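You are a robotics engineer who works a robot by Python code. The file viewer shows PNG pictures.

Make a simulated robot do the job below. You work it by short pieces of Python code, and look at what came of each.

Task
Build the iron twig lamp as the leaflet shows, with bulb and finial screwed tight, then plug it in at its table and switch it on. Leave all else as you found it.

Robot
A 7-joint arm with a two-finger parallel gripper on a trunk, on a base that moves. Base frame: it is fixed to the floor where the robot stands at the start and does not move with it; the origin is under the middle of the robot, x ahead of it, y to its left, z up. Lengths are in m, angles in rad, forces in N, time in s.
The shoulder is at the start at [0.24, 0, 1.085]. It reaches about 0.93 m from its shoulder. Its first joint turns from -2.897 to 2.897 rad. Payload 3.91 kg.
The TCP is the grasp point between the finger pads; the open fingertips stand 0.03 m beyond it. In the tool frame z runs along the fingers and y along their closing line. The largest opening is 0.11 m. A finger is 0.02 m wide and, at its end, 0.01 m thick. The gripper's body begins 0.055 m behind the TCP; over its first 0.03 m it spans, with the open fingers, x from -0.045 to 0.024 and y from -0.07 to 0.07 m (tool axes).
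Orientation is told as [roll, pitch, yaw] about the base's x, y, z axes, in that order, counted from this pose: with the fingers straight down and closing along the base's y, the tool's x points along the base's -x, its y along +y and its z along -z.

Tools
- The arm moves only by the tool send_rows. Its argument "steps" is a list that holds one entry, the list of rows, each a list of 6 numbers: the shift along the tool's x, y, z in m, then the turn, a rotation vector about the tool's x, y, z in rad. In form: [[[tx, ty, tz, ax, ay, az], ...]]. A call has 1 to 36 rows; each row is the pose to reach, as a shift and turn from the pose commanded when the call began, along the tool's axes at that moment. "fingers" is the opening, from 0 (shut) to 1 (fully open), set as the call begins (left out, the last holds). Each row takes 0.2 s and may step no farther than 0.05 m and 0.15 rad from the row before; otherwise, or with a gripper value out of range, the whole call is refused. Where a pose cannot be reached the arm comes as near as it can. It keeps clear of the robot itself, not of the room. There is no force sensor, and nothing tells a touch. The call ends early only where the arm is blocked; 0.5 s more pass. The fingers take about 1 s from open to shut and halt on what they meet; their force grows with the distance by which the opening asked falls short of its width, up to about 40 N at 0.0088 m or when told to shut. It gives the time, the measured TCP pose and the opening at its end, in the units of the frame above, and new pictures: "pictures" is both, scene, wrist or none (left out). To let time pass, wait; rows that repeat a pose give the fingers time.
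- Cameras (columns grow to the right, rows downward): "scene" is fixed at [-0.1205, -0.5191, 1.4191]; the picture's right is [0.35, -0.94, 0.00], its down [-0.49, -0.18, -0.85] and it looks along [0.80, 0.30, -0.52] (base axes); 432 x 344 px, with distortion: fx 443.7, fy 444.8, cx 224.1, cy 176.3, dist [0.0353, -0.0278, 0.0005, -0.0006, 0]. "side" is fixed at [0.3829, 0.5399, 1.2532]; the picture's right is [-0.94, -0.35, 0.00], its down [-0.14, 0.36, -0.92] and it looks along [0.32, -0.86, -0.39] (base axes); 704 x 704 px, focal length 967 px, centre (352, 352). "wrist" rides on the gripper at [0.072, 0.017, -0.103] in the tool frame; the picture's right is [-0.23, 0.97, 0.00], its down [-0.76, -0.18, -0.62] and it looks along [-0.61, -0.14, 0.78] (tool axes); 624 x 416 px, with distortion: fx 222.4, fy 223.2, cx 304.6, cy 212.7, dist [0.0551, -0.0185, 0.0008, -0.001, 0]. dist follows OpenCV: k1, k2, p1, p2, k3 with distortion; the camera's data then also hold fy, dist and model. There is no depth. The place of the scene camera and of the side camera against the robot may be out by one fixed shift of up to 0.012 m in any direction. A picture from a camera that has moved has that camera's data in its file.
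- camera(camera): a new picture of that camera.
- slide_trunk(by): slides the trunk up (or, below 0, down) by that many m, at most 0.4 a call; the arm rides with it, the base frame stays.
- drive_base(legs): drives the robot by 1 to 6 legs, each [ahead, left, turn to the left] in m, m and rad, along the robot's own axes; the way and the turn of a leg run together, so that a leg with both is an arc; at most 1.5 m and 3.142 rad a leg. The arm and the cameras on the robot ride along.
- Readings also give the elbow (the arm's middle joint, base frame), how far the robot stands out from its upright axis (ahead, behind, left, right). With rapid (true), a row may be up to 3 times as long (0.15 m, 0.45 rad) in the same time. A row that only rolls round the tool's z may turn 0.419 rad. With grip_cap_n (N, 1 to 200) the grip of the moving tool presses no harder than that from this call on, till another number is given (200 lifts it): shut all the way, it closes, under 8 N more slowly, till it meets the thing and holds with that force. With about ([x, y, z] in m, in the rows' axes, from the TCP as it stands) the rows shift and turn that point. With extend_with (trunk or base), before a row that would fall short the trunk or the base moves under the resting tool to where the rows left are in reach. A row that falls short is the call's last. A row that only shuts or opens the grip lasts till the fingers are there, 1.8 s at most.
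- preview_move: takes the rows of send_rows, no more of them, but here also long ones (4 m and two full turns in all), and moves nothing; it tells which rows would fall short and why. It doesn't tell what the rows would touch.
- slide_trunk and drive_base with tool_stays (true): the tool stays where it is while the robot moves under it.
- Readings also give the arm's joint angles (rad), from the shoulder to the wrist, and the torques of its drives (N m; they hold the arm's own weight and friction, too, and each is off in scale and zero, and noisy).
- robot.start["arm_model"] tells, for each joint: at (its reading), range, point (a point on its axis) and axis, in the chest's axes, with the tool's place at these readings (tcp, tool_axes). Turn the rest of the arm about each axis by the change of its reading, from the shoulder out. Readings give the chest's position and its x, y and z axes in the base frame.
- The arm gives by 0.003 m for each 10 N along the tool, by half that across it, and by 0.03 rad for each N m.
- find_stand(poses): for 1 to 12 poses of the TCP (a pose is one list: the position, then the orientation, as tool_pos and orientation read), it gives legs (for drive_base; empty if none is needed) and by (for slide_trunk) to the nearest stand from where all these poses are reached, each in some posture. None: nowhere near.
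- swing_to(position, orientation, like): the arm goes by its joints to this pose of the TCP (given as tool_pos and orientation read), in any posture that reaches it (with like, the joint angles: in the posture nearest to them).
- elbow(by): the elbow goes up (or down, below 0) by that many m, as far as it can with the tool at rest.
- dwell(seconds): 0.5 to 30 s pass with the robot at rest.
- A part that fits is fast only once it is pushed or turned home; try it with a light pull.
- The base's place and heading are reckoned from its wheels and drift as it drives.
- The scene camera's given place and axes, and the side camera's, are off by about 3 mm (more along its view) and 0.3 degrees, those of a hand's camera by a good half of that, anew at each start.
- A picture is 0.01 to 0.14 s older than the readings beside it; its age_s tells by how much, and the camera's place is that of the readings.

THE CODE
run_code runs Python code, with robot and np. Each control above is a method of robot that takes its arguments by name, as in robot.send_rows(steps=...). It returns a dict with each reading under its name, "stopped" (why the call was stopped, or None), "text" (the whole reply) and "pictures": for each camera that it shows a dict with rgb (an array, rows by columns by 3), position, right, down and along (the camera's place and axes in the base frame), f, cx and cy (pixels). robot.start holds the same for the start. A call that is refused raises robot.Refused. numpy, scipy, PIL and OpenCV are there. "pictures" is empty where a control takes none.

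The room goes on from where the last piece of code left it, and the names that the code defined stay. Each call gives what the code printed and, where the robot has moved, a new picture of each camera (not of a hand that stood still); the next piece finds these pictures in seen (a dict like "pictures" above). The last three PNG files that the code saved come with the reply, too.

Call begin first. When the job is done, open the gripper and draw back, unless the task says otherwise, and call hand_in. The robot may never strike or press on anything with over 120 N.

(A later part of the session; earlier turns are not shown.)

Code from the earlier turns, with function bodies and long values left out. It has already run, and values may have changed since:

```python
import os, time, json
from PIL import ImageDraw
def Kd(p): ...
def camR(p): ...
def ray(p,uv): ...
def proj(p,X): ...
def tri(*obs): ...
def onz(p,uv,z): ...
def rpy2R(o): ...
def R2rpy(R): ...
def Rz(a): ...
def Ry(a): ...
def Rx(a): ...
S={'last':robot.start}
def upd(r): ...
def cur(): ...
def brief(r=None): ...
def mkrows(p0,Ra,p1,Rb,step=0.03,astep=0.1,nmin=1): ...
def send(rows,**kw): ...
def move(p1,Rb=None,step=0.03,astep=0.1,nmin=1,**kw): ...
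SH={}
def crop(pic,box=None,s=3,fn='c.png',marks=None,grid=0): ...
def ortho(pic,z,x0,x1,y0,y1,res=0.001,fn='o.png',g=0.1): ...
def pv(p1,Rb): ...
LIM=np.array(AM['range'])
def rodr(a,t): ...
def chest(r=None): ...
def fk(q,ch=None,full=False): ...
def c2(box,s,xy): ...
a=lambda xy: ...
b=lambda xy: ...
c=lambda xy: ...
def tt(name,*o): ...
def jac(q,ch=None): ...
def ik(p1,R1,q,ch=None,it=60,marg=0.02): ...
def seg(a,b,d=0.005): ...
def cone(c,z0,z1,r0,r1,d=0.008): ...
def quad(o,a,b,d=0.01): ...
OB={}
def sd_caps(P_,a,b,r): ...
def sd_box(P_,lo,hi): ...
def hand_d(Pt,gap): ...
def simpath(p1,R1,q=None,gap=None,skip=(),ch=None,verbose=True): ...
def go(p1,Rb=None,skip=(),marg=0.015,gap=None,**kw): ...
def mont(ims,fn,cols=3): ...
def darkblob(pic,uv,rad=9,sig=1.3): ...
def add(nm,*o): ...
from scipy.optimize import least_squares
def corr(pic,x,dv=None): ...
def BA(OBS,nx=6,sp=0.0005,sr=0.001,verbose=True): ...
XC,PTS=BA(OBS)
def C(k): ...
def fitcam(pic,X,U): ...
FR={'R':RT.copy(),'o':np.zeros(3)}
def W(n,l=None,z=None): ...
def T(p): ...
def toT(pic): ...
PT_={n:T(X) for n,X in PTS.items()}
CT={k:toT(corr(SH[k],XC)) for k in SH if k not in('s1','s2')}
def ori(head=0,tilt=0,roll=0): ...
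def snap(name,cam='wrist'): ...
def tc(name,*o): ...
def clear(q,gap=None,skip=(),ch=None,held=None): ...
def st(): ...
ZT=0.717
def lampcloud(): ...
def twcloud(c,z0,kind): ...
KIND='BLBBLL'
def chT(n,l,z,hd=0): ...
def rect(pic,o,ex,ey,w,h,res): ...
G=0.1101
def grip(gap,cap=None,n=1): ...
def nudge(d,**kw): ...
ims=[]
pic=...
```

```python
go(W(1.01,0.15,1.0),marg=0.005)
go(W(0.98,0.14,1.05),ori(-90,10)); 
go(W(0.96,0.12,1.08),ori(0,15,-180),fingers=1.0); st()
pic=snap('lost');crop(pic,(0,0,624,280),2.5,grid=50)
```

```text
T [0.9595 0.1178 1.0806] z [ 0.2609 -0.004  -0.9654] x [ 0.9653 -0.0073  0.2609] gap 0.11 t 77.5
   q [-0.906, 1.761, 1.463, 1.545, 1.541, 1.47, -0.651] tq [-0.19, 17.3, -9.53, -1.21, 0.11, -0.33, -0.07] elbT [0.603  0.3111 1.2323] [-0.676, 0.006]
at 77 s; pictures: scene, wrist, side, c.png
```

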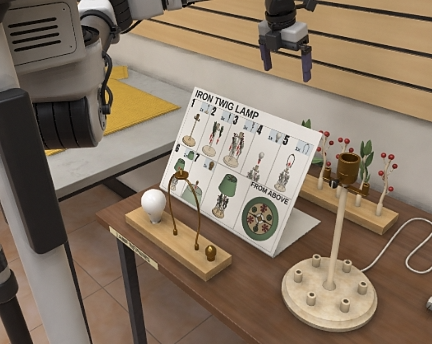

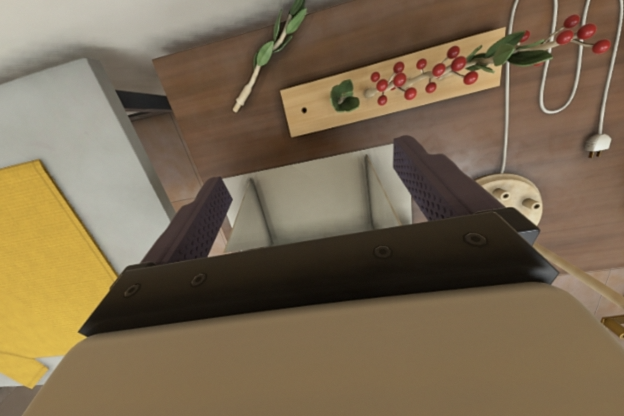

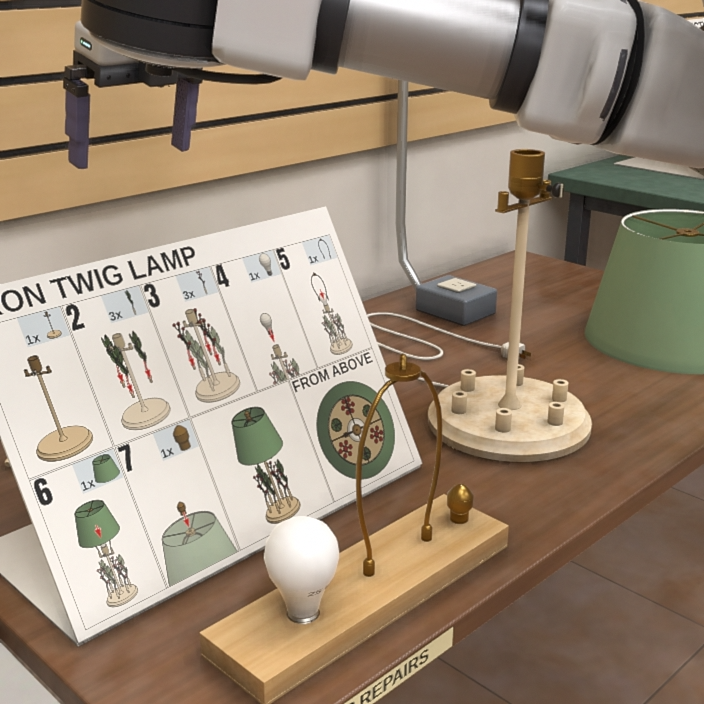

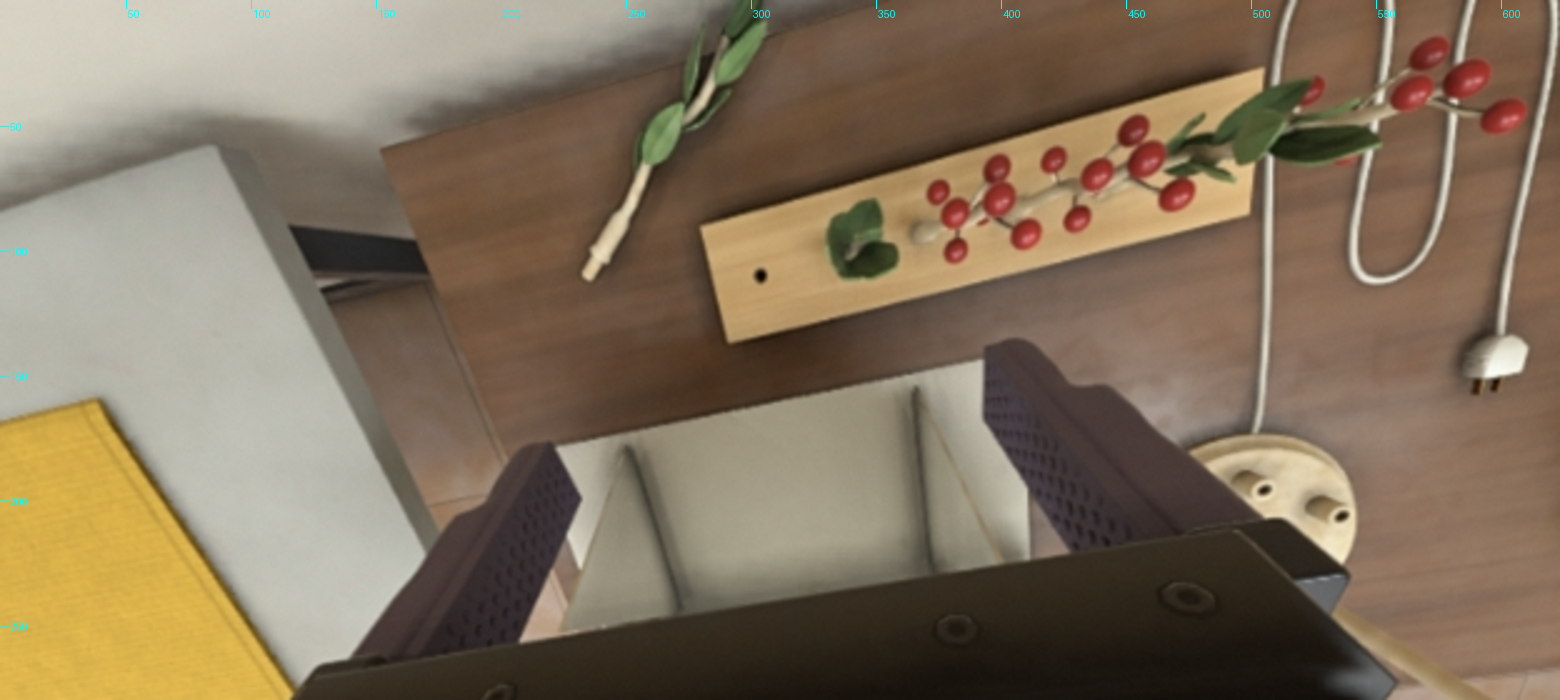

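```python
go(W(1.00,0.20,1.0),ori(0,15,-180),marg=0.01); st(); robot.dwell(seconds=0.5); p1=snap('lost2');snap('arm1','scene');snap('arm1s','side');QA1=(S['last']['joint angles'],chest())
go(W(1.01,0.21,0.96),ori(-90,5),marg=0.01); st(); robot.dwell(seconds=0.5); p2=snap('lost3')
crop(p1,(150,0,450,200),4,'c1.png',grid=25);crop(p2,(150,0,500,220),4,'c2.png',grid=25)
```

```text
T [1.0012 0.2018 1.0005] z [ 0.2503  0.0009 -0.9682] x [0.9682 0.0033 0.2503] gap 0.11 t 79.0
   q [-0.911, 1.641, 1.56, 1.333, 1.613, 1.365, -0.438] tq [-0.39, 19.86, -9.02, -0.15, 0.23, -0.39, -0.06] elbT [0.6056 0.3185 1.1875] [-0.676, 0.006]
T [1.0115 0.2096 0.9579] z [ 0.0037 -0.0889 -0.996 ] x [ 0.0032  0.996  -0.0889] gap 0.11 t 82.4
   q [-0.731, 1.585, 1.592, 0.942, 1.463, 1.539, -1.78] tq [0.58, 21.68, -7.5, 0.01, -0.15, 0.03, 0.01] elbT [0.6489 0.2691 1.1654] [-0.676, 0.006]
at 83 s; pictures: scene, wrist, side, c1.png, c2.png
```

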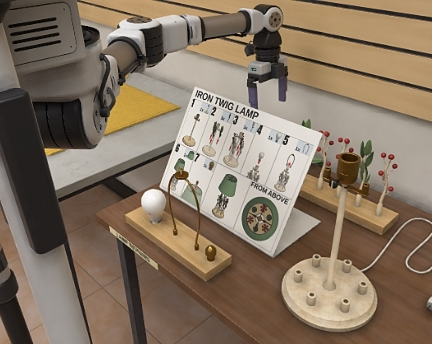

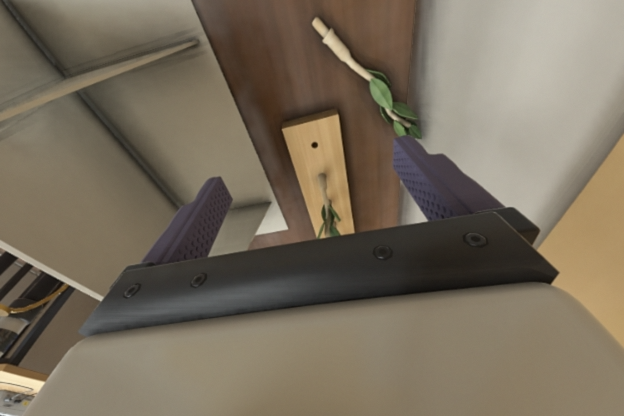

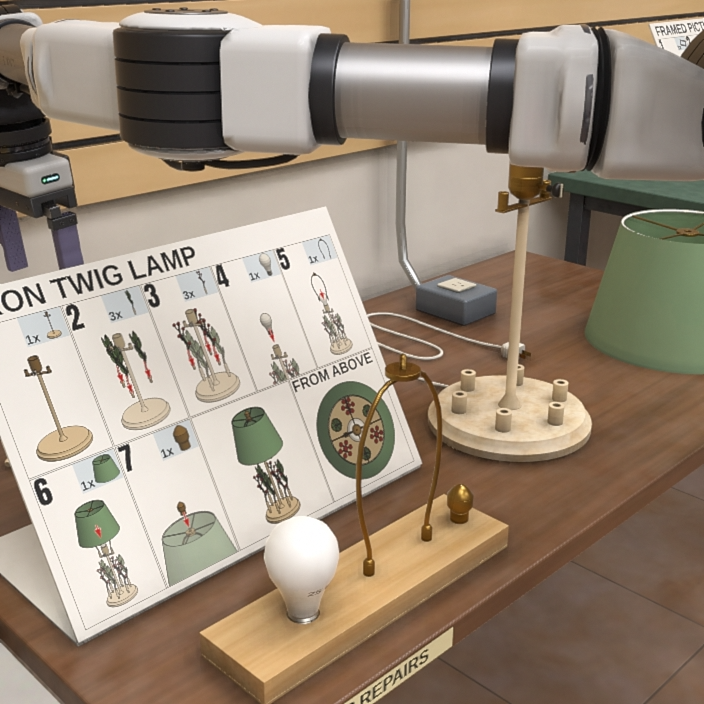

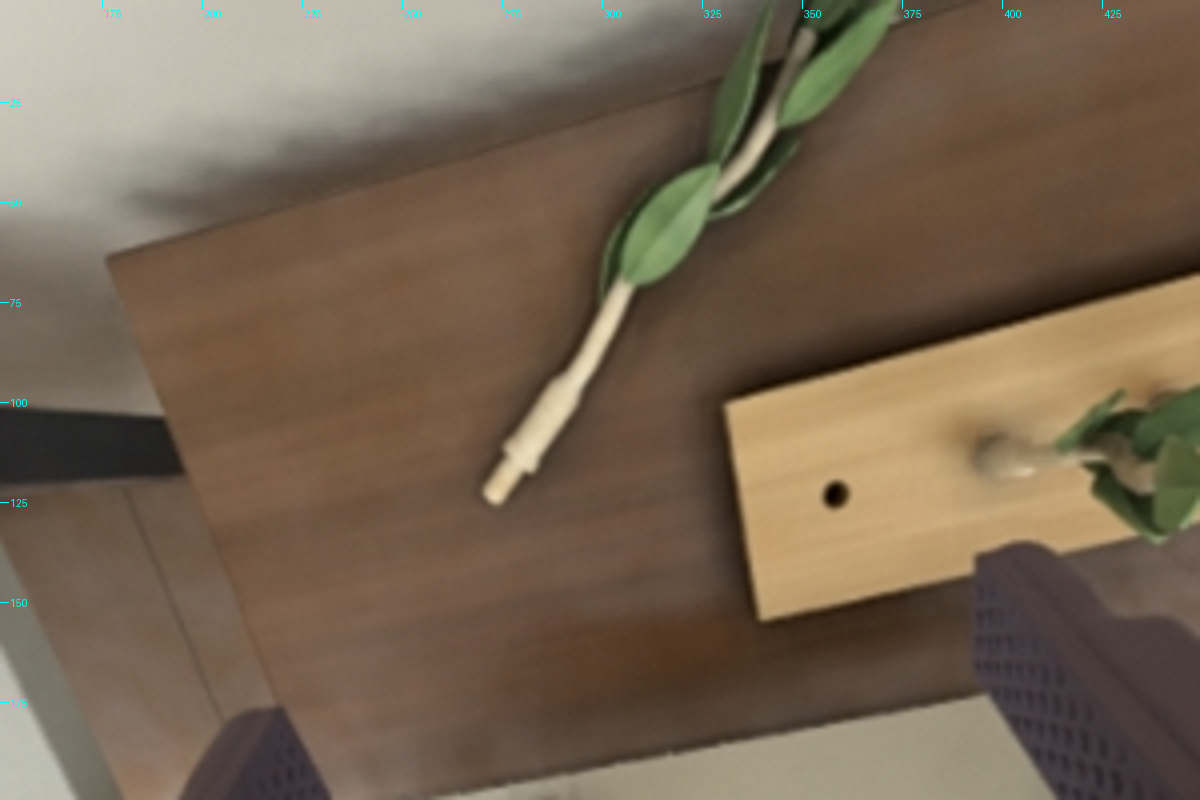

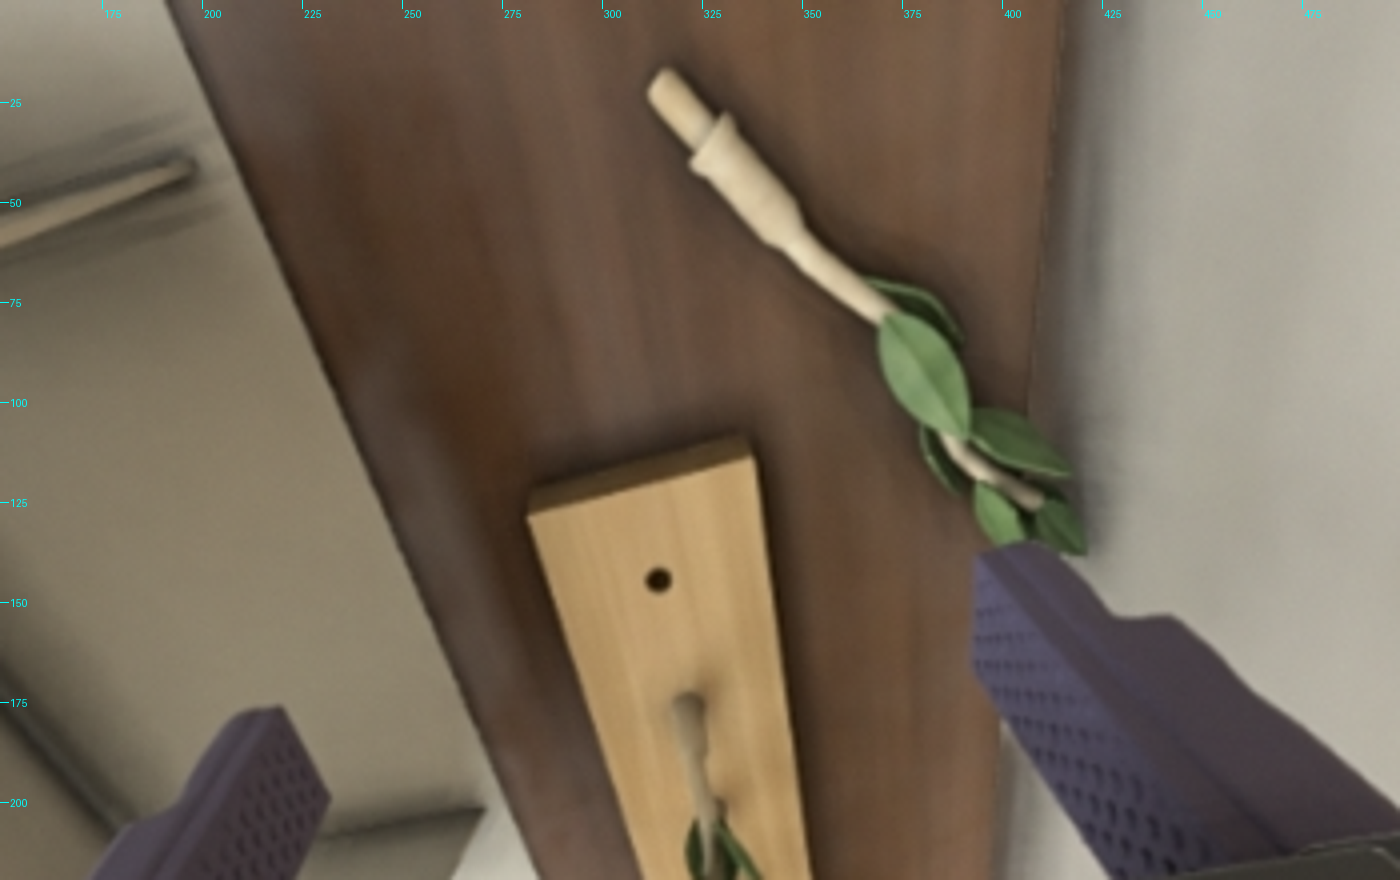

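```python
e1=tc('peg tip',('lost2',c((491,502))),('lost3',c((656,79))),('lost',a((587,279))))
e2=tc('collar bottom',('lost2',c((520,463))),('lost3',c((708,140))),('lost',a((598,260))))
e3=tc('collar top',('lost2',c((570,390))),('lost3',c((787,232))))
tc('hole6',('lost2',c((835,494))),('lost3',c((658,580))))
tc('table corner',('lost2',c((106,259))),('lost',a((381,149))))
tc('leaf tip',('lost2',c((716,165))),('lost3',c((965,436))))
print('top tip',onz(CT['lost3'],c((1087,553)),0.735),'edge',onz(CT['lost3'],c((1030,400)),ZT),onz(CT['lost3'],c((1060,50)),ZT),'foot',onz(CT['lost3'],c((168,0)),ZT),onz(CT['lost3'],c((540,878)),ZT), 'gusset',onz(CT['lost3'],c((190,170)),ZT))
print('front edge',[onz(CT['u2'],a(u),ZT) for u in [(700,520),(1100,440),(1400,383)]],[onz(CT['s3'],u,ZT) for u in [(90,70),(200,37),(320,3)]])
def overlay(pic,q,ch,fn,s=2,box=None):
    p,R,pts,axs=fk(q,ch,True);im=crop(pic,box,s,None);d=ImageDraw.Draw(im);box=box or (0,0)
    f=lambda X:tuple((proj(pic,T(X))+.5-np.array(box[:2]))*s)
    ua=pts[1]+axs[2]*0.36;fa=pts[5]-axs[4]*0.36
    for A_,B_ in [(pts[1],ua),(fa,pts[5]),(pts[5],p)]: d.line([f(A_),f(B_)],fill=(0,255,0))
    for X in [pts[1]+axs[2]*t for t in(0,.1,.2,.3)]+[pts[3]]+[pts[5]-axs[4]*t for t in (0,.1,.2,.3)]+[p-R[:,2]*0.135]:
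        dep=(T(X)-pic['position'])@pic['along'];r_=0.05*pic['f']/dep*s;u=f(X)
        if dep>0.05:d.ellipse([u[0]-r_,u[1]-r_,u[0]+r_,u[1]+r_],outline=(255,0,0))
    im.save(fn)
overlay(snap('x','scene'),S['last']['joint angles'],chest(),'c1.png',4.5,(0,0,320,160))
overlay(snap('x','side'),S['last']['joint angles'],chest(),'c2.png',2,(0,0,704,300))
```

```text
peg tip [1.037  0.2632 0.7258] [ 0.2 -1.6] [-0.2  0.3] [-0.2  1.3]
collar bottom [1.0479 0.2476 0.731 ] [-0.3 -1.3] [-0.8  0.6] [-0.   0.6]
collar top [1.067  0.222  0.7345] [-0.3 -0.7] [-0.8  0.4]
hole6 [1.0093 0.1303 0.7451] [0. 0.] [ 0. -0.]
table corner [1.1499 0.3843 0.7167] [ 0.5 -2.8] [-0.3  2.4]
leaf tip [1.1159 0.1579 0.7532] [-0.  -0.1] [-0.1  0. ]
top tip [1.1675 0.0953 0.735 ] edge [1.1487 0.1491 0.717 ] [1.1488 0.2416 0.717 ] foot [0.9138 0.3076 0.717 ] [ 0.9117 -0.0352  0.717 ] gusset [0.8993 0.2744 0.717 ]
front edge [array([ 0.5249, -0.0785,  0.717 ]), array([ 0.529 , -0.4657,  0.717 ]), array([ 0.5289, -0.7002,  0.717 ])] [array([ 0.5255, -0.8001,  0.717 ]), array([ 0.5284, -0.5174,  0.717 ]), array([ 0.5368, -0.2512,  0.717 ])]
at 83 s; pictures: c1.png, c2.png
```

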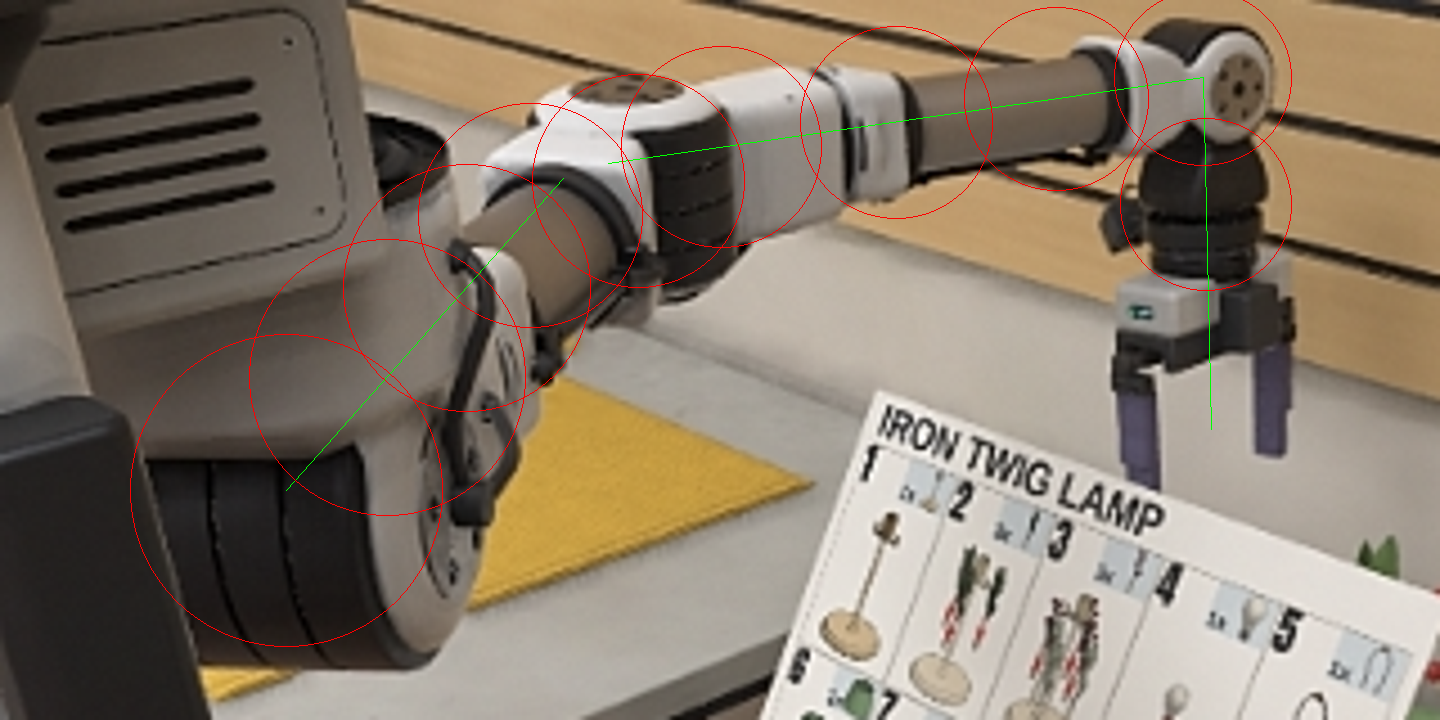

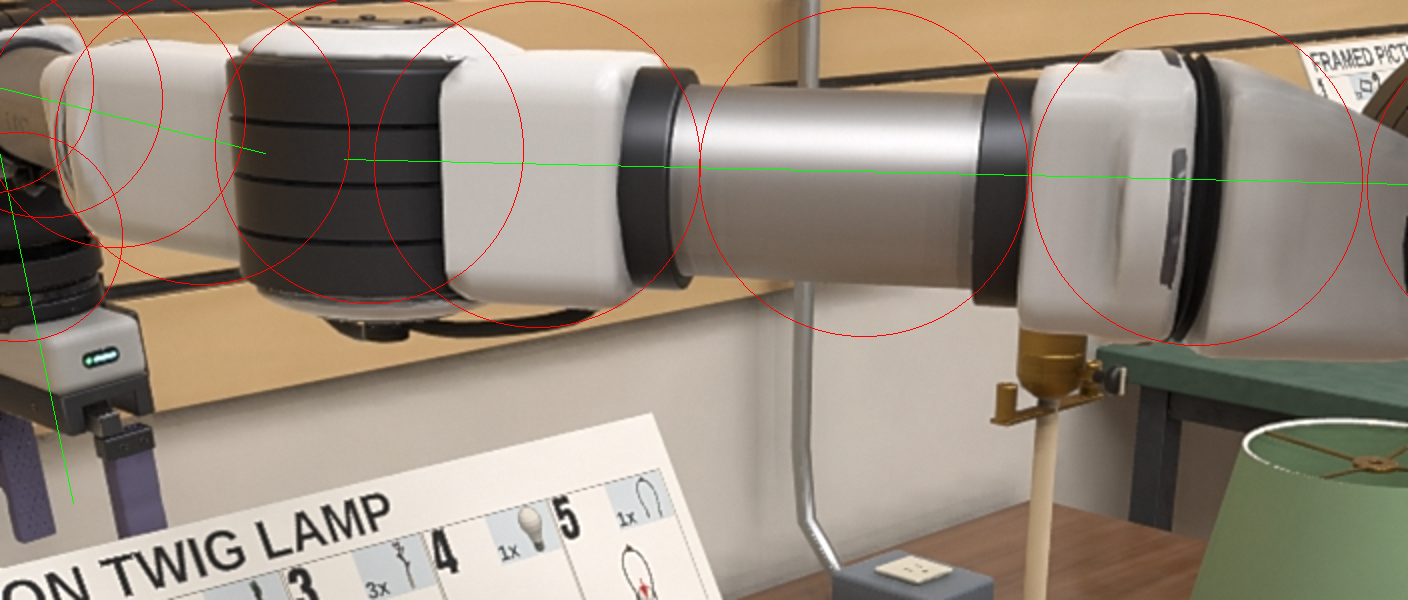

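```python
OB['wall']=np.vstack([quad((1.166,-0.9,ZT),(0,1.5,0),(0,0,0.25),0.02),quad((1.145,-0.9,0.95),(0,1.5,0),(0,0,0.7),0.02)])
OB['table']=quad((0.525,-0.79,ZT),(0.624,0,0),(0,1.175,0),0.012)
OB['leaflet']=np.vstack([quad((0.72,-0.06,0.72),(0.15,0,0.266),(0,0.42,0),0.008),quad((0.72,-0.06,0.72),(0.194,0,0),(0,0.42,0),0.012)]+[seg((0.9,l,0.72),(0.845,l,0.94)) for l in (0.02,0.275)])
TWN=1.010;TWL=[-0.1605,-0.1023,-0.0441,0.014,0.0722,0.1303];ZR=0.744
for i in range(5): OB['tw%d'%(i+1)]=twcloud((TWN,TWL[i]),ZR,KIND[i])
OB['fallen']=np.vstack([seg(e1,(1.1,0.18,0.74))]+[seg(np.array((1.1,0.18,0.74))+d,np.array((1.167,0.095,0.74))+d) for d in [(0,0,0.018),(0.014,0.011,0),(-0.014,-0.011,0)]])
def hand_d(Pt,gap):
    g=gap/2;Pa=Pt.copy();Pa[:,1]=np.abs(Pa[:,1])
    return {'finger':np.minimum(sd_box(Pa,(-.01,g,0.0),(.01,g+.011,.03)),sd_box(Pa,(-.011,g,-.055),(.011,g+.019,.005))),
      'body':sd_box(Pt,(-.045,-.07,-.12),(.026,.07,-.055)),
      'cam':np.minimum(sd_caps(Pt,np.array([.03,.01,-.13]),np.array([.08,.017,-.115]),0.012),np.linalg.norm(Pt-[.081,.019,-.114],axis=1)-0.024),
      'wrist':sd_caps(Pt,np.array([0,0,-.14]),np.array([0,0,-.205]),0.042)}
def arm_d(Pw,pts,axs):
    s=pts[1];w=pts[5];u=axs[2];f=-axs[4]
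    return {'upper':np.minimum.reduce([sd_caps(Pw,s,s+u*.12,.06),sd_caps(Pw,s+u*.12,s+u*.28,.043),sd_caps(Pw,s+u*.28,s+u*.35,.05)]),
      'elbow':np.linalg.norm(Pw-pts[3],axis=1)-0.064,
      'fore':np.minimum.reduce([sd_caps(Pw,w,w+f*.04,.043),sd_caps(Pw,w+f*.04,w+f*.2,.037),sd_caps(Pw,w+f*.21,w+f*.35,.048)])}
HELD={'pts':None}
from scipy.spatial import cKDTree
def clear(q,gap=None,skip=(),ch=None,held=None):
    gap=S['last']['finger_gap'] if gap is None else gap
    p,R,pts,axs=fk(q,ch,True);best={}
    p=T(p);R=FR['R'].T@R;pts=T(pts);axs=axs@FR['R']
    names=[n for n in OB if n not in skip];O=np.vstack([OB[n] for n in names]);idx=np.concatenate([np.full(len(OB[n]),i) for i,n in enumerate(names)])
    m=np.linalg.norm(O-(p-R[:,2]*0.08),axis=1)<0.27
    D={}
    if m.any():
        for k,v in hand_d((O[m]-p)@R,gap).items(): j=v.argmin();best[k]=(round(float(v[j]),3),names[idx[m][j]])
    lo=pts[1:6].min(0)-0.16;hi=pts[1:6].max(0)+0.16;m=((O>lo)&(O<hi)).all(1)
    if m.any():
        for k,v in arm_d(O[m],pts,axs).items(): j=v.argmin();best[k]=(round(float(v[j]),3),names[idx[m][j]])
    H=HELD['pts'] if held is None else held
    if H is not None:
        Hw=H@R.T+p;lo=Hw.min(0)-0.08;hi=Hw.max(0)+0.08;m=((O>lo)&(O<hi)).all(1)
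        if m.any():
            d,_=cKDTree(Hw).query(O[m]);j=d.argmin();best['held']=(round(float(d[j]),3),names[idx[m][j]])
    return best
def swivel(q,ch=None,d=0.06,n=60):
    """postures along the self motion from q"""
    p1,R1=fk(q,ch);out=[np.array(q)]
    for sg in(1,-1):
        qq=np.array(q);prev=None
        for i in range(n):
            J=jac(qq,ch)[2];nv=np.linalg.svd(J)[2][-1]
            nv=nv*(sg*np.sign(nv[2]) if prev is None else np.sign(nv@prev));prev=nv
            q2=qq+nv*d
            if (q2<LIM[:,0]+0.02).any() or (q2>LIM[:,1]-0.02).any():break
            q2,ok=ik(p1,R1,q2,ch,10)
            if not ok:break
            qq=q2;out.insert(len(out) if sg>0 else 0,qq)
    return out
def armmin(b): return min([v[0] for k,v in b.items() if k in('upper','elbow','fore')]+[0.2])
def bestq(p1,R1,ch=None,gap=0.03,skip=(),seeds=None,lm=0.06):
    res=[]
    seeds=seeds or [[-0.5,1.6,1.9,1.2,j5,1.3*s6,j7] for j5,s6 in[(1.3,1),(-1.5,-1)] for j7 in(-2,0,2)]
    for s in seeds:
        q,ok=ik(p1,R1,s,ch,100)
        if not ok or any(np.abs(np.array(r_[2])-q).max(1).min()<0.15 for r_ in res):continue
        Q=swivel(q,ch,0.1,30);sc_=[min(armmin(clear(x,gap,skip,ch)),0.08)-0.3*max(0,lm-np.minimum(x-LIM[:,0],LIM[:,1]-x).min()) for x in Q]
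        res.append((max(sc_),Q[int(np.argmax(sc_))],Q))
    return sorted(res,key=lambda r_:-r_[0])
def show(q,gap=0.03,skip=(),ch=None,th=0.05): print('   ',np.round(q,2),{k:v for k,v in clear(q,gap,skip,ch).items() if v[0]<th})
def frame(z,x):
    z=np.array(z,float);z/=np.linalg.norm(z);x=np.array(x,float);x=x-z*(x@z);x/=np.linalg.norm(x);return FR['R']@np.c_[x,np.cross(z,x),z]
TD=(e3-e1)/np.linalg.norm(e3-e1);print(TD)
GF=(e2+e3)/2+TD*0.004
RF=frame([0,0,-1],TD)
def tg(P_,R,off=0.015): return W(P_)-R[:,2]*off
for n0,l0,hd in [(0.165,0.12,0),(0.165,0.05,0),(0.165,0.12,0.25)]:
    ch=chT(n0,l0,1.16,hd);print(n0,l0,hd)
    for nm,p1,R1,sk in [('fallen',W(GF[0],GF[1],0.75),RF,['fallen','table']),('tw5',tg((TWN,TWL[4],ZR+0.023),ori(-90,50)),ori(-90,50),['fallen']),('tw3',tg((TWN,TWL[2],ZR+0.023),ori(-90,50)),ori(-90,50),['fallen','tw4','tw5'])]:
        r_=bestq(p1,R1,ch,0.03,sk);print(' ',nm,len(r_))
        for x in r_[:2]:show(x[1],0.03,sk,ch)
```

```text
[ 0.5796 -0.7974  0.1682]
0.165 0.12 0
  fallen 2
    [-0.4   1.57  2.51  0.75  0.78  0.99  0.84] {'finger': (0.038, 'rack2'), 'body': (0.035, 'wall'), 'wrist': (0.044, 'wall'), 'fore': (0.038, 'leaflet')}
    [-0.4   1.56  2.48  0.75 -2.32 -1.   -2.31] {'finger': (0.038, 'rack2'), 'body': (0.035, 'wall'), 'wrist': (0.044, 'wall'), 'fore': (0.036, 'leaflet')}
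  tw5 2
    [-0.51  1.57  2.5   0.99 -0.18  0.98 -1.07] {'finger': (0.007, 'rack2'), 'body': (0.003, 'tw5'), 'cam': (0.047, 'table'), 'fore': (0.0, 'leaflet')}
    [-0.66  1.41  2.09  0.99 -2.76 -1.    1.81] {'finger': (0.007, 'rack2'), 'body': (0.003, 'tw5'), 'cam': (0.047, 'table'), 'fore': (-0.03, 'leaflet')}
  tw3 3
    [-0.34  1.6   2.51  1.07 -0.29  0.81 -1.11] {'finger': (0.007, 'rack2'), 'body': (0.003, 'tw3'), 'cam': (0.022, 'rack2'), 'fore': (0.012, 'leaflet')}
    [-0.33  1.61  2.53  1.07  2.82 -0.81  2.05] {'finger': (0.007, 'rack2'), 'body': (0.003, 'tw3'), 'cam': (0.022, 'rack2'), 'fore': (0.013, 'leaflet')}
0.165 0.05 0
  fallen 2
    [-0.45  1.5   2.49  0.57 -2.38 -1.06 -2.14] {'finger': (0.038, 'rack2'), 'body': (0.035, 'wall'), 'wrist': (0.044, 'wall'), 'fore': (0.023, 'leaflet')}
    [-0.46  1.5   2.45  0.57  0.81  1.07  1.  ] {'finger': (0.038, 'rack2'), 'body': (0.035, 'wall'), 'wrist': (0.044, 'wall'), 'fore': (0.022, 'leaflet')}
  tw5 2
    [-0.58  1.54  2.5   0.87 -0.14  1.12 -1.03] {'finger': (0.007, 'rack2'), 'body': (0.003, 'tw5'), 'cam': (0.047, 'table'), 'fore': (-0.008, 'leaflet')}
    [-0.77  1.12  1.51  0.87 -2.08 -1.32  1.68] {'finger': (0.007, 'rack2'), 'body': (0.003, 'tw5'), 'cam': (0.047, 'table'), 'fore': (-0.032, 'leaflet')}
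  tw3 2
    [-0.44  1.59  2.51  1.04 -0.23  0.9  -1.08] {'finger': (0.007, 'rack2'), 'body': (0.003, 'tw3'), 'cam': (0.022, 'rack2'), 'fore': (0.006, 'leaflet')}
    [-0.61  1.41  2.08  1.04 -2.74 -0.92  1.75] {'finger': (0.007, 'rack2'), 'body': (0.003, 'tw3'), 'cam': (0.022, 'rack2'), 'fore': (-0.027, 'leaflet')}
0.165 0.12 0.25
  fallen 2
    [-0.06  1.57  2.5   0.75  0.8   0.99  0.74] {'finger': (0.038, 'rack2'), 'body': (0.035, 'wall'), 'wrist': (0.044, 'wall'), 'fore': (0.037, 'leaflet')}
    [-0.07  1.56  2.46  0.75 -2.3  -1.01 -2.41] {'finger': (0.038, 'rack2'), 'body': (0.035, 'wall'), 'wrist': (0.044, 'wall'), 'fore': (0.035, 'leaflet')}
  tw5 2
    [-0.17  1.58  2.5   1.   -0.23  0.91 -1.1 ] {'finger': (0.007, 'rack2'), 'body': (0.003, 'tw5'), 'cam': (0.047, 'table'), 'fore': (0.003, 'leaflet')}
    [-0.31  1.42  2.11  1.   -2.81 -0.92  1.77] {'finger': (0.007, 'rack2'), 'body': (0.003, 'tw5'), 'cam': (0.047, 'table'), 'fore': (-0.025, 'leaflet')}
  tw3 3
    [ 0.01  1.57  2.48  1.   -0.27  0.77 -1.18] {'finger': (0.007, 'rack2'), 'body': (0.003, 'tw3'), 'cam': (0.022, 'rack2'), 'fore': (0.009, 'leaflet')}
    [ 0.04  1.59  2.53  1.    2.79 -0.78  2.  ] {'finger': (0.007, 'rack2'), 'body': (0.003, 'tw3'), 'cam': (0.022, 'rack2'), 'fore': (0.012, 'leaflet')}
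at 83 s; pictures: none, as the robot has not moved
```

```python
import itertools
def topq(p1,R1,ch,s,gap=0.03,skip=()):
    """posture with the elbow as high as joint 3 allows"""
    q,ok=ik(p1,R1,s,ch,100)
    if not ok:return None
    Q=swivel(q,ch,0.15,15);Q=[x for x in Q if abs(x[2])<2.53]
    return max(Q,key=lambda x:fk(x,ch,True)[2][3][2]) if Q else None
t0=time.time()
for n0,l0,hd in [(0.165,0.14,0.25),(0.185,0.15,0.25),(0.21,0.12,0.25)]:
  ch=chT(n0,l0,1.165,hd)
  for th,roll,zg in [(50,0,0.767),(43,180,0.767),(50,0,0.78),(43,180,0.78)]:
    out=[]
    for h in(-80,-90,-100,-110,-120):
        R1=ori(h,th,roll);q=topq(tg((TWN,TWL[4],zg),R1,0.018),R1,ch,[-0.2,1.57,2.4,1,-0.2,1,-1.1 if roll==0 else 2],skip=['fallen'])
        if q is None: out.append(None);continue
        b_=clear(q,0.03,['fallen'],ch);out.append(b_['fore'][0])
    print(n0,l0,th,roll,zg,out,{k:b_[k] for k in('body','cam')})
print(time.time()-t0)
```

```text
0.165 0.14 50 0 0.767 [-0.003, 0.004, 0.003, -0.016, None] {'body': (0.004, 'tw5'), 'cam': (0.047, 'rack2')}
0.165 0.14 43 180 0.767 [0.012, 0.022, 0.027, 0.015, None] {'body': (0.008, 'tw5'), 'cam': (-0.01, 'tw5')}
0.165 0.14 50 0 0.78 [0.005, 0.017, 0.016, -0.001, None] {'body': (0.004, 'tw5'), 'cam': (0.057, 'rack2')}
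0.165 0.14 43 180 0.78 [0.02, 0.031, 0.036, 0.027, None] {'body': (0.008, 'tw5'), 'cam': (-0.008, 'tw5')}
0.185 0.15 50 0 0.767 [0.004, 0.017, 0.015, 0.009, None] {'body': (0.004, 'tw5'), 'cam': (0.047, 'rack2')}
0.185 0.15 43 180 0.767 [0.019, 0.031, 0.038, 0.032, 0.019] {'body': (0.008, 'tw5'), 'cam': (-0.01, 'tw5')}
0.185 0.15 50 0 0.78 [0.011, 0.025, 0.027, 0.02, 0.001] {'body': (0.004, 'tw5'), 'cam': (0.04, 'wall')}
0.185 0.15 43 180 0.78 [0.026, 0.039, 0.047, 0.041, 0.016] {'body': (0.008, 'tw5'), 'cam': (-0.008, 'tw5')}
0.21 0.12 50 0 0.767 [0.008, 0.025, 0.026, 0.026, 0.021] {'body': (0.004, 'tw5'), 'cam': (0.04, 'wall')}
0.21 0.12 43 180 0.767 [0.024, 0.037, 0.048, 0.043, 0.019] {'body': (0.008, 'tw5'), 'cam': (-0.01, 'tw5')}
0.21 0.12 50 0 0.78 [0.015, 0.032, 0.037, 0.036, 0.014] {'body': (0.004, 'tw5'), 'cam': (0.04, 'wall')}
0.21 0.12 43 180 0.78 [0.03, 0.045, 0.056, 0.041, 0.016] {'body': (0.008, 'tw5'), 'cam': (-0.008, 'tw5')}
2.3061816692352295
at 83 s; pictures: none, as the robot has not moved
```

```python
def basepose():
    x,y,h=S['last']['robot x, y, heading'];p=T([x,y,0]);return p[0],p[1],h-np.arctan2(FR['R'][1,0],FR['R'][0,0])
def driveto(n,l,hd,first='turn',**kw):
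    n0,l0,h0=basepose();legs=[];d=np.array([n-n0,l-l0,0])
    if abs(hd-h0)<0.01: v=Rz(-h0)@d;legs=[[v[0],v[1],0]]
    elif first=='turn': v=Rz(-hd)@d;legs=[[0,0,hd-h0],[v[0],v[1],0]]
    else: v=Rz(-h0)@d;legs=[[v[0],v[1],0],[0,0,hd-h0]]
    r=upd(robot.drive_base(legs=[list(map(float,x)) for x in legs],**kw));print('drive',r['stopped'],np.round(basepose(),3));return r
go(W(0.99,0.2,1.09),ori(-90,5))
go(W(0.86,-0.22,1.15),ori(0,20,-180));st()
print(basepose())
driveto(0.20,0.13,0.25,'move');st()
```

```text
T [ 0.8621 -0.2225  1.1482] z [ 0.3401  0.0088 -0.9404] x [ 0.9404 -0.0006  0.3401] gap 0.11 t 87.8
   q [-0.295, 1.906, 1.438, 1.63, 1.569, 1.613, -1.351] tq [-0.33, 15.88, -9.12, -1.76, 0.4, -0.22, -0.08] elbT [0.6906 0.1246 1.291 ] [-0.683, -0.001]
(np.float64(0.1152304916747771), np.float64(0.05315593841133016), np.float64(-0.0030000000000000027))
drive None [0.205 0.135 0.265]
T [0.9955 0.0549 1.1485] z [ 0.3252  0.0894 -0.9414] x [0.9106 0.2387 0.3373] gap 0.11 t 90.1
   q [-0.297, 1.904, 1.435, 1.632, 1.567, 1.611, -1.351] tq [-0.57, 16.05, -8.9, -2.36, 0.34, -0.14, -0.04] elbT [0.7411 0.343  1.2895] [-0.684, -0.001]
at 90 s; pictures: scene, wrist, side
```

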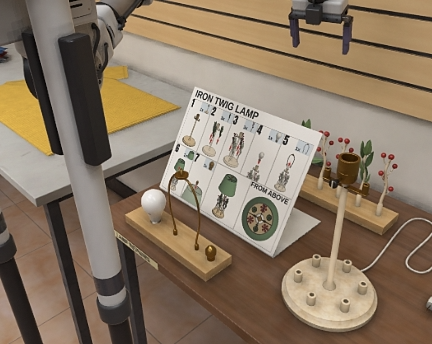

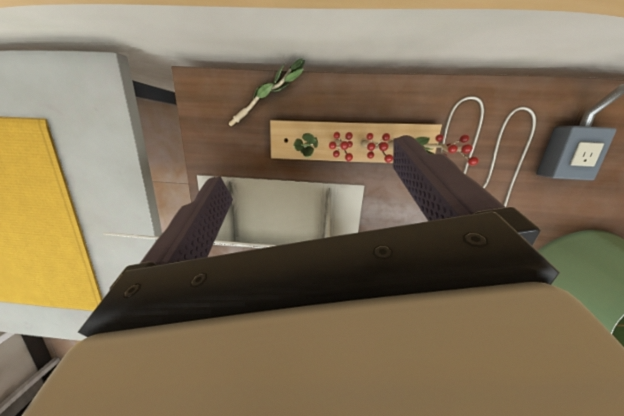

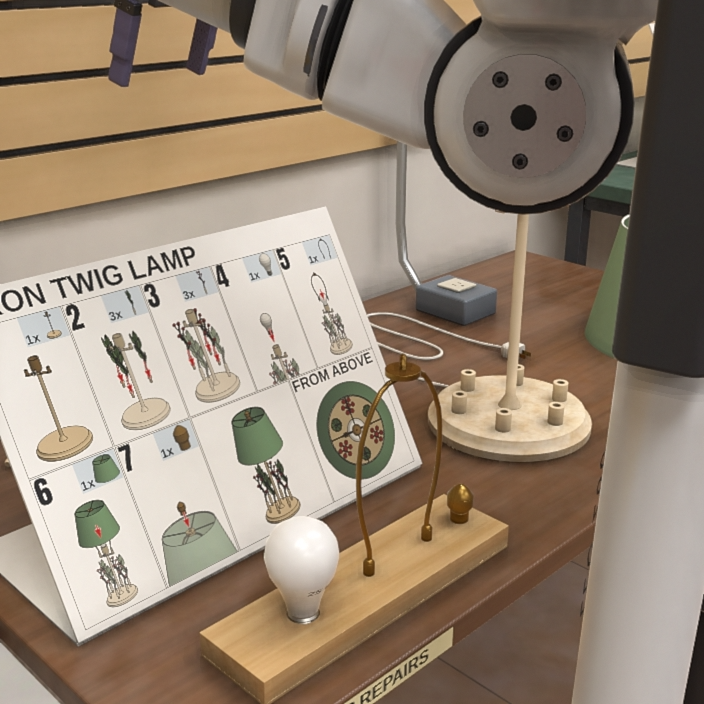

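```python
PT_['hole6']=np.array([1.0093,0.1303,0.7451])
robot.dwell(seconds=0.5)
pic=snap('r0');nm=['hole6','b4top','b4r','b3top','b3r','b3l','b1top','b1r','b1low']
crop(pic,(210,50,490,190),5,marks=proj(pic,[PT_[k] for k in nm]),grid=20)
```

```text
at 91 s; pictures: scene, wrist, side, c.png
```

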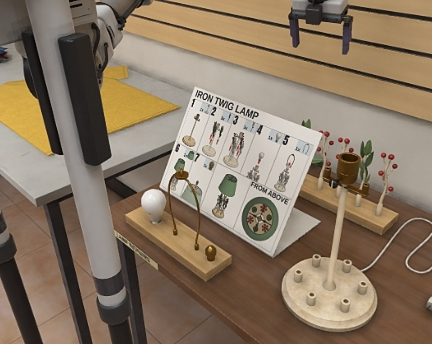

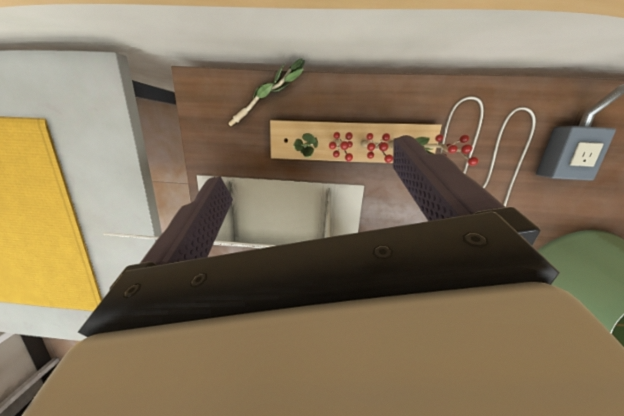

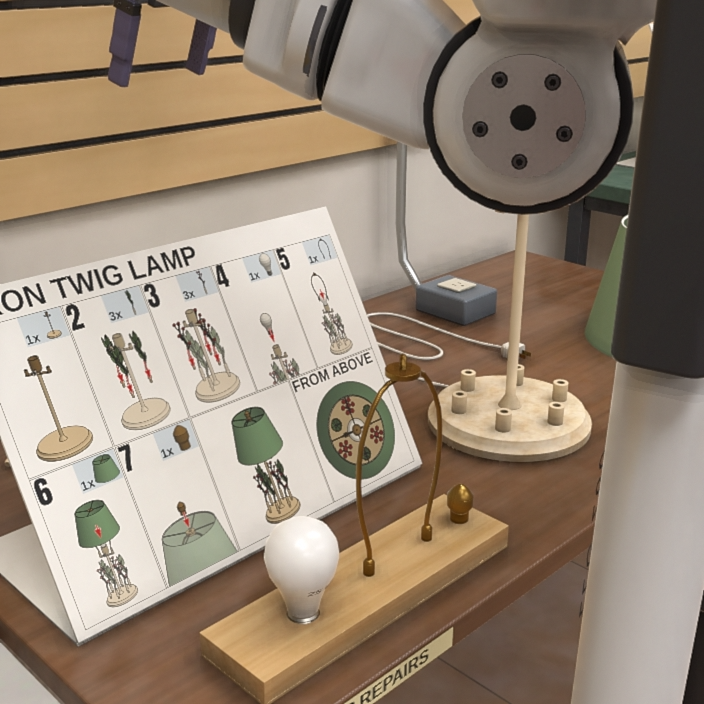

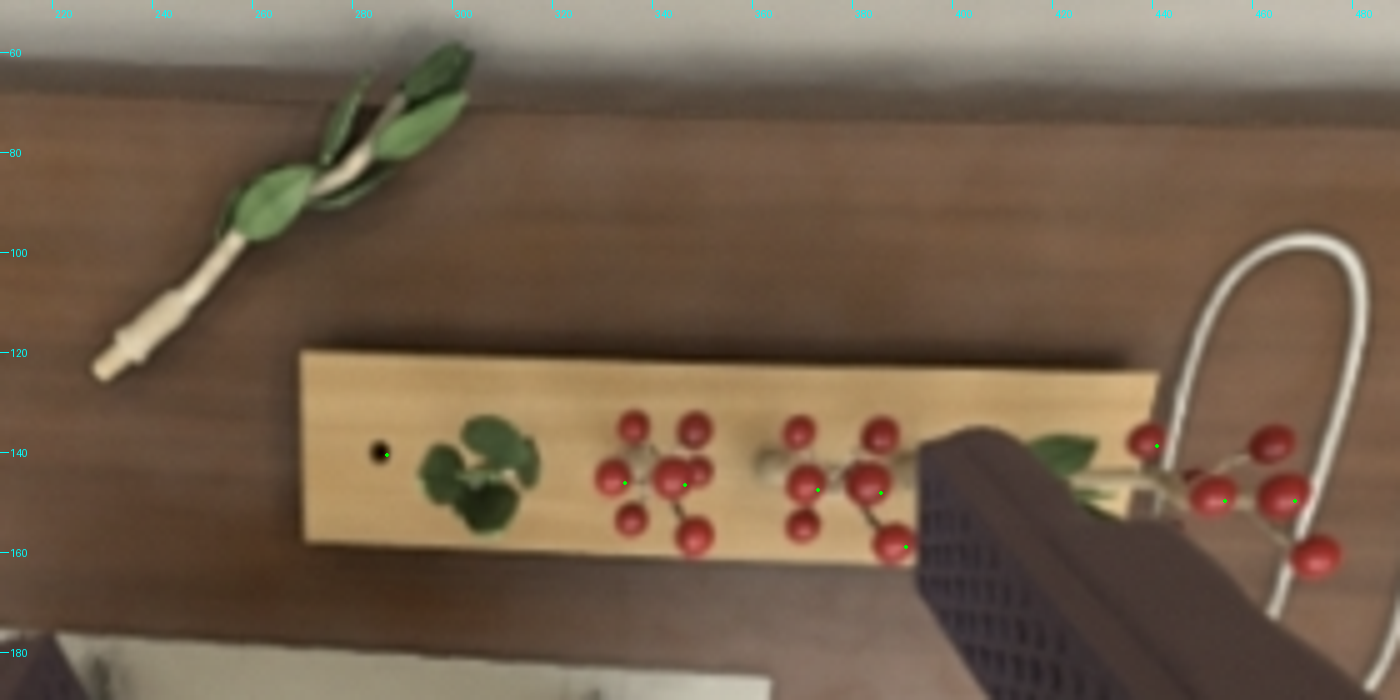

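```python
def reg(obs,zfree=False,apply=True):
    """obs: (picture name, table point, pixel). True table point = Rz(a)(believed-c)+c+t"""
    cc=np.mean([X for k,X,u in obs],0)
    def f(d):
        out=[proj(CT[k],Rz(-d[3])@(np.array(X)-cc-d[:3])+cc)-u for k,X,u in obs]
        return np.r_[np.ravel(out)/0.4,d[2]/(0.003 if zfree else 1e-5),d[3]/0.006]
    s=least_squares(f,np.zeros(4),x_scale=0.001,loss='soft_l1');d=s.x
    print('reg mm/mrad',np.round(d*1000,1),'res',np.round(s.fun[:-2]*0.4,1))
    if apply:
        Rn=FR['R']@Rz(-d[3]);on=FR['o']+FR['R']@(cc-Rz(-d[3])@(cc+d[:3]))
        FR['R'],FR['o']=Rn,on
        for k in {k for k,_,_ in obs}:
            q=toT(corr(SH[k],XC));p,R=SH[k]['tool'];q['toolT']=(T(p),FR['R'].T@R);CT[k]=q
    return d
e=lambda xy:c2((210,50),5,xy)
reg([('r0',PT_[k],np.array(e(u))) for k,u in [('hole6',(380,452)),('b4top',(673,479)),('b4r',(613,478)),('b3top',(869,483)),('b3r',(806,484)),('b3l',(894,543)),('b1top',(1283,496)),('b1r',(1214,496)),('b1low',(1148,441))]])
tc('peg tip',('r0',e((101,376))),('lost3',c((656,79))));tc('cb',('r0',e((128,348))),('lost3',c((708,140))));tc('ct',('r0',e((182,296))),('lost3',c((787,232))))
RF=frame([0,0,-1],[0.6,-0.8,0])
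q,ok,b_=simpath(W(1.03,0.24,1.03),RF)
print(pv(W(1.03,0.24,1.03),RF))
simpath(W(1.058,0.232,0.80),RF,q)
```

```text
reg mm/mrad [-1.4 -3.6 -0.   0.2] res [-0.2 -0.1  0.2  0.1  0.1 -0.1  0.   1.   0.1  0.1  0.  -0.2  0.1 -0.2 -0.2 -0.  -0.2 -0. ]
peg tip [1.0361 0.2633 0.7251] [-0.1 -0.6] [-1.1  0.4]
cb [1.048  0.2478 0.7302] [-0.1 -0.4] [-0.7  0.3]
ct [1.0689 0.2214 0.7305] [0.  0.2] [ 0.4 -0.1]
ok [-0.51  1.67  1.51  1.37  1.49  1.65  0.32] {'finger': (0.05, 'wall'), 'body': (0.044, 'wall'), 'cam': (0.057, 'wall'), 'wrist': (0.073, 'wall'), 'fore': (0.072, 'wall')}
every row is in reach
ok [-0.38  1.36  1.72  1.13  1.7   1.35  0.41] {'finger': (0.033, 'wall'), 'body': (0.021, 'wall'), 'cam': (0.034, 'wall'), 'wrist': (0.045, 'wall'), 'fore': (0.018, 'leaflet')}
at 91 s; pictures: scene, wrist, side
```

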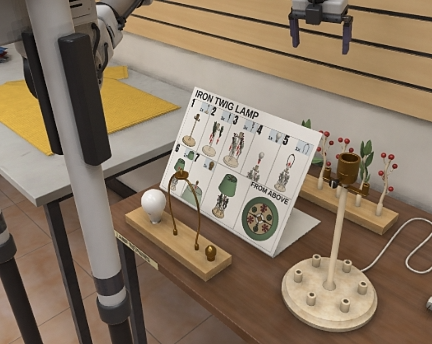

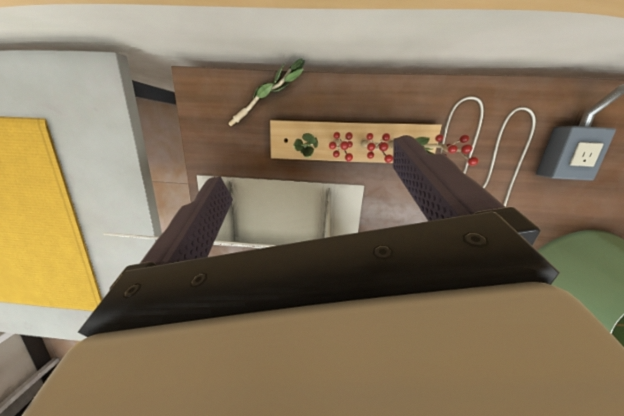

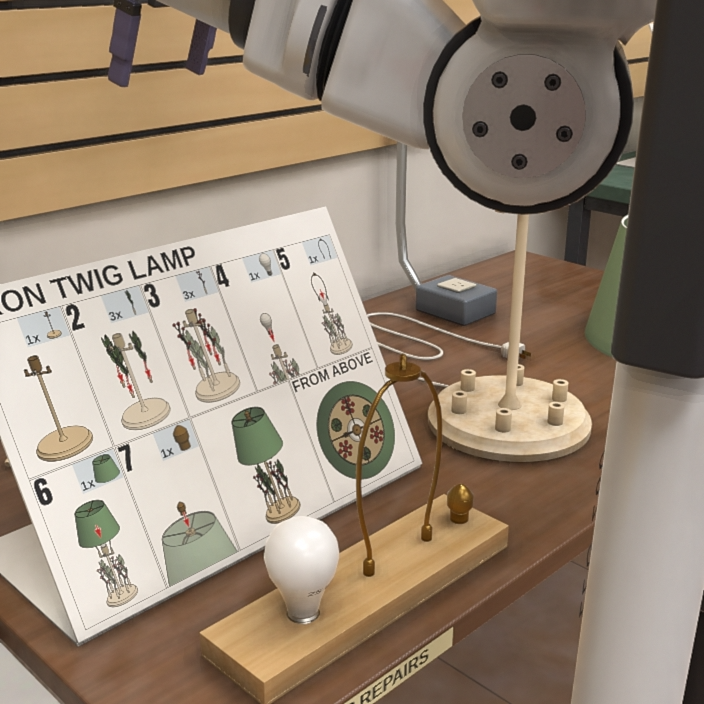

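```python
go(W(1.03,0.24,1.03),RF,fingers=0.04/G)
go(W(1.05,0.235,0.90),RF);st()
def elbowup(j3=2.35,skip=()):
    q=np.array(S['last']['joint angles']);Q=swivel(q,None,0.04,60)
    i0=int(np.argmin([np.abs(x-q).max() for x in Q]));i1=int(np.argmin([abs(x[2]-j3) for x in Q]))
    z=lambda x:fk(x,None,True)[2][3][2]
    path=Q[min(i0,i1):max(i0,i1)+1];m=min(armmin(clear(x,skip=skip)) for x in path)
    by=z(Q[i1])-z(q);print('elbow by',round(by,3),'min clearance',m,np.round(Q[i1],2))
    if m<0.01: raise Exception('elbow clearance')
    if abs(by)>0.004: r=upd(robot.elbow(by=float(by)));print(r['stopped'],r['joint angles'])
elbowup(2.3);st();show(S['last']['joint angles'],th=0.2)
simpath(W(1.058,0.232,0.75),RF,skip=['fallen','table'])
pic=snap('f1');crop(pic,(170,0,450,200),5,marks=proj(pic,[e1,e2,e3]),grid=20)
```

```text
T [1.0498 0.2356 0.8984] z [-0.0044 -0.0008 -1.    ] x [ 0.6063 -0.7953 -0.002 ] gap 0.0401 t 95.3
   q [-0.452, 1.504, 1.66, 1.274, 1.606, 1.468, 0.353] tq [-0.04, 20.09, -8.77, 0.66, 0.08, -0.1, -0.07] elbT [0.7281 0.3974 1.1431] [-0.684, -0.001]
elbow by 0.125 min clearance 0.053 [-0.28  1.91  2.3   1.27  0.95  1.04  0.49]
None [-0.293, 1.895, 2.262, 1.276, 0.986, 1.065, 0.471]
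T [1.05   0.2354 0.8988] z [-0.0016 -0.0012 -1.    ] x [ 0.6079 -0.794   0.    ] gap 0.0401 t 96.7
   q [-0.293, 1.895, 2.262, 1.276, 0.986, 1.065, 0.471] tq [-0.39, 19.91, -6.51, -3.62, 0.0, 0.06, 0.0] elbT [0.7457 0.3531 1.2601] [-0.684, -0.001]
    [-0.29  1.9   2.26  1.28  0.99  1.06  0.47] {'finger': (0.061, 'wall'), 'body': (0.024, 'wall'), 'cam': (0.037, 'wall'), 'wrist': (0.053, 'wall'), 'fore': (0.052, 'wall')}
ok [-0.19  1.61  2.36  1.05  1.07  0.93  0.51] {'finger': (0.035, 'rack2'), 'body': (0.022, 'wall'), 'cam': (0.034, 'wall'), 'wrist': (0.045, 'wall'), 'fore': (0.044, 'wall')}
at 97 s; pictures: scene, wrist, side, c.png
```

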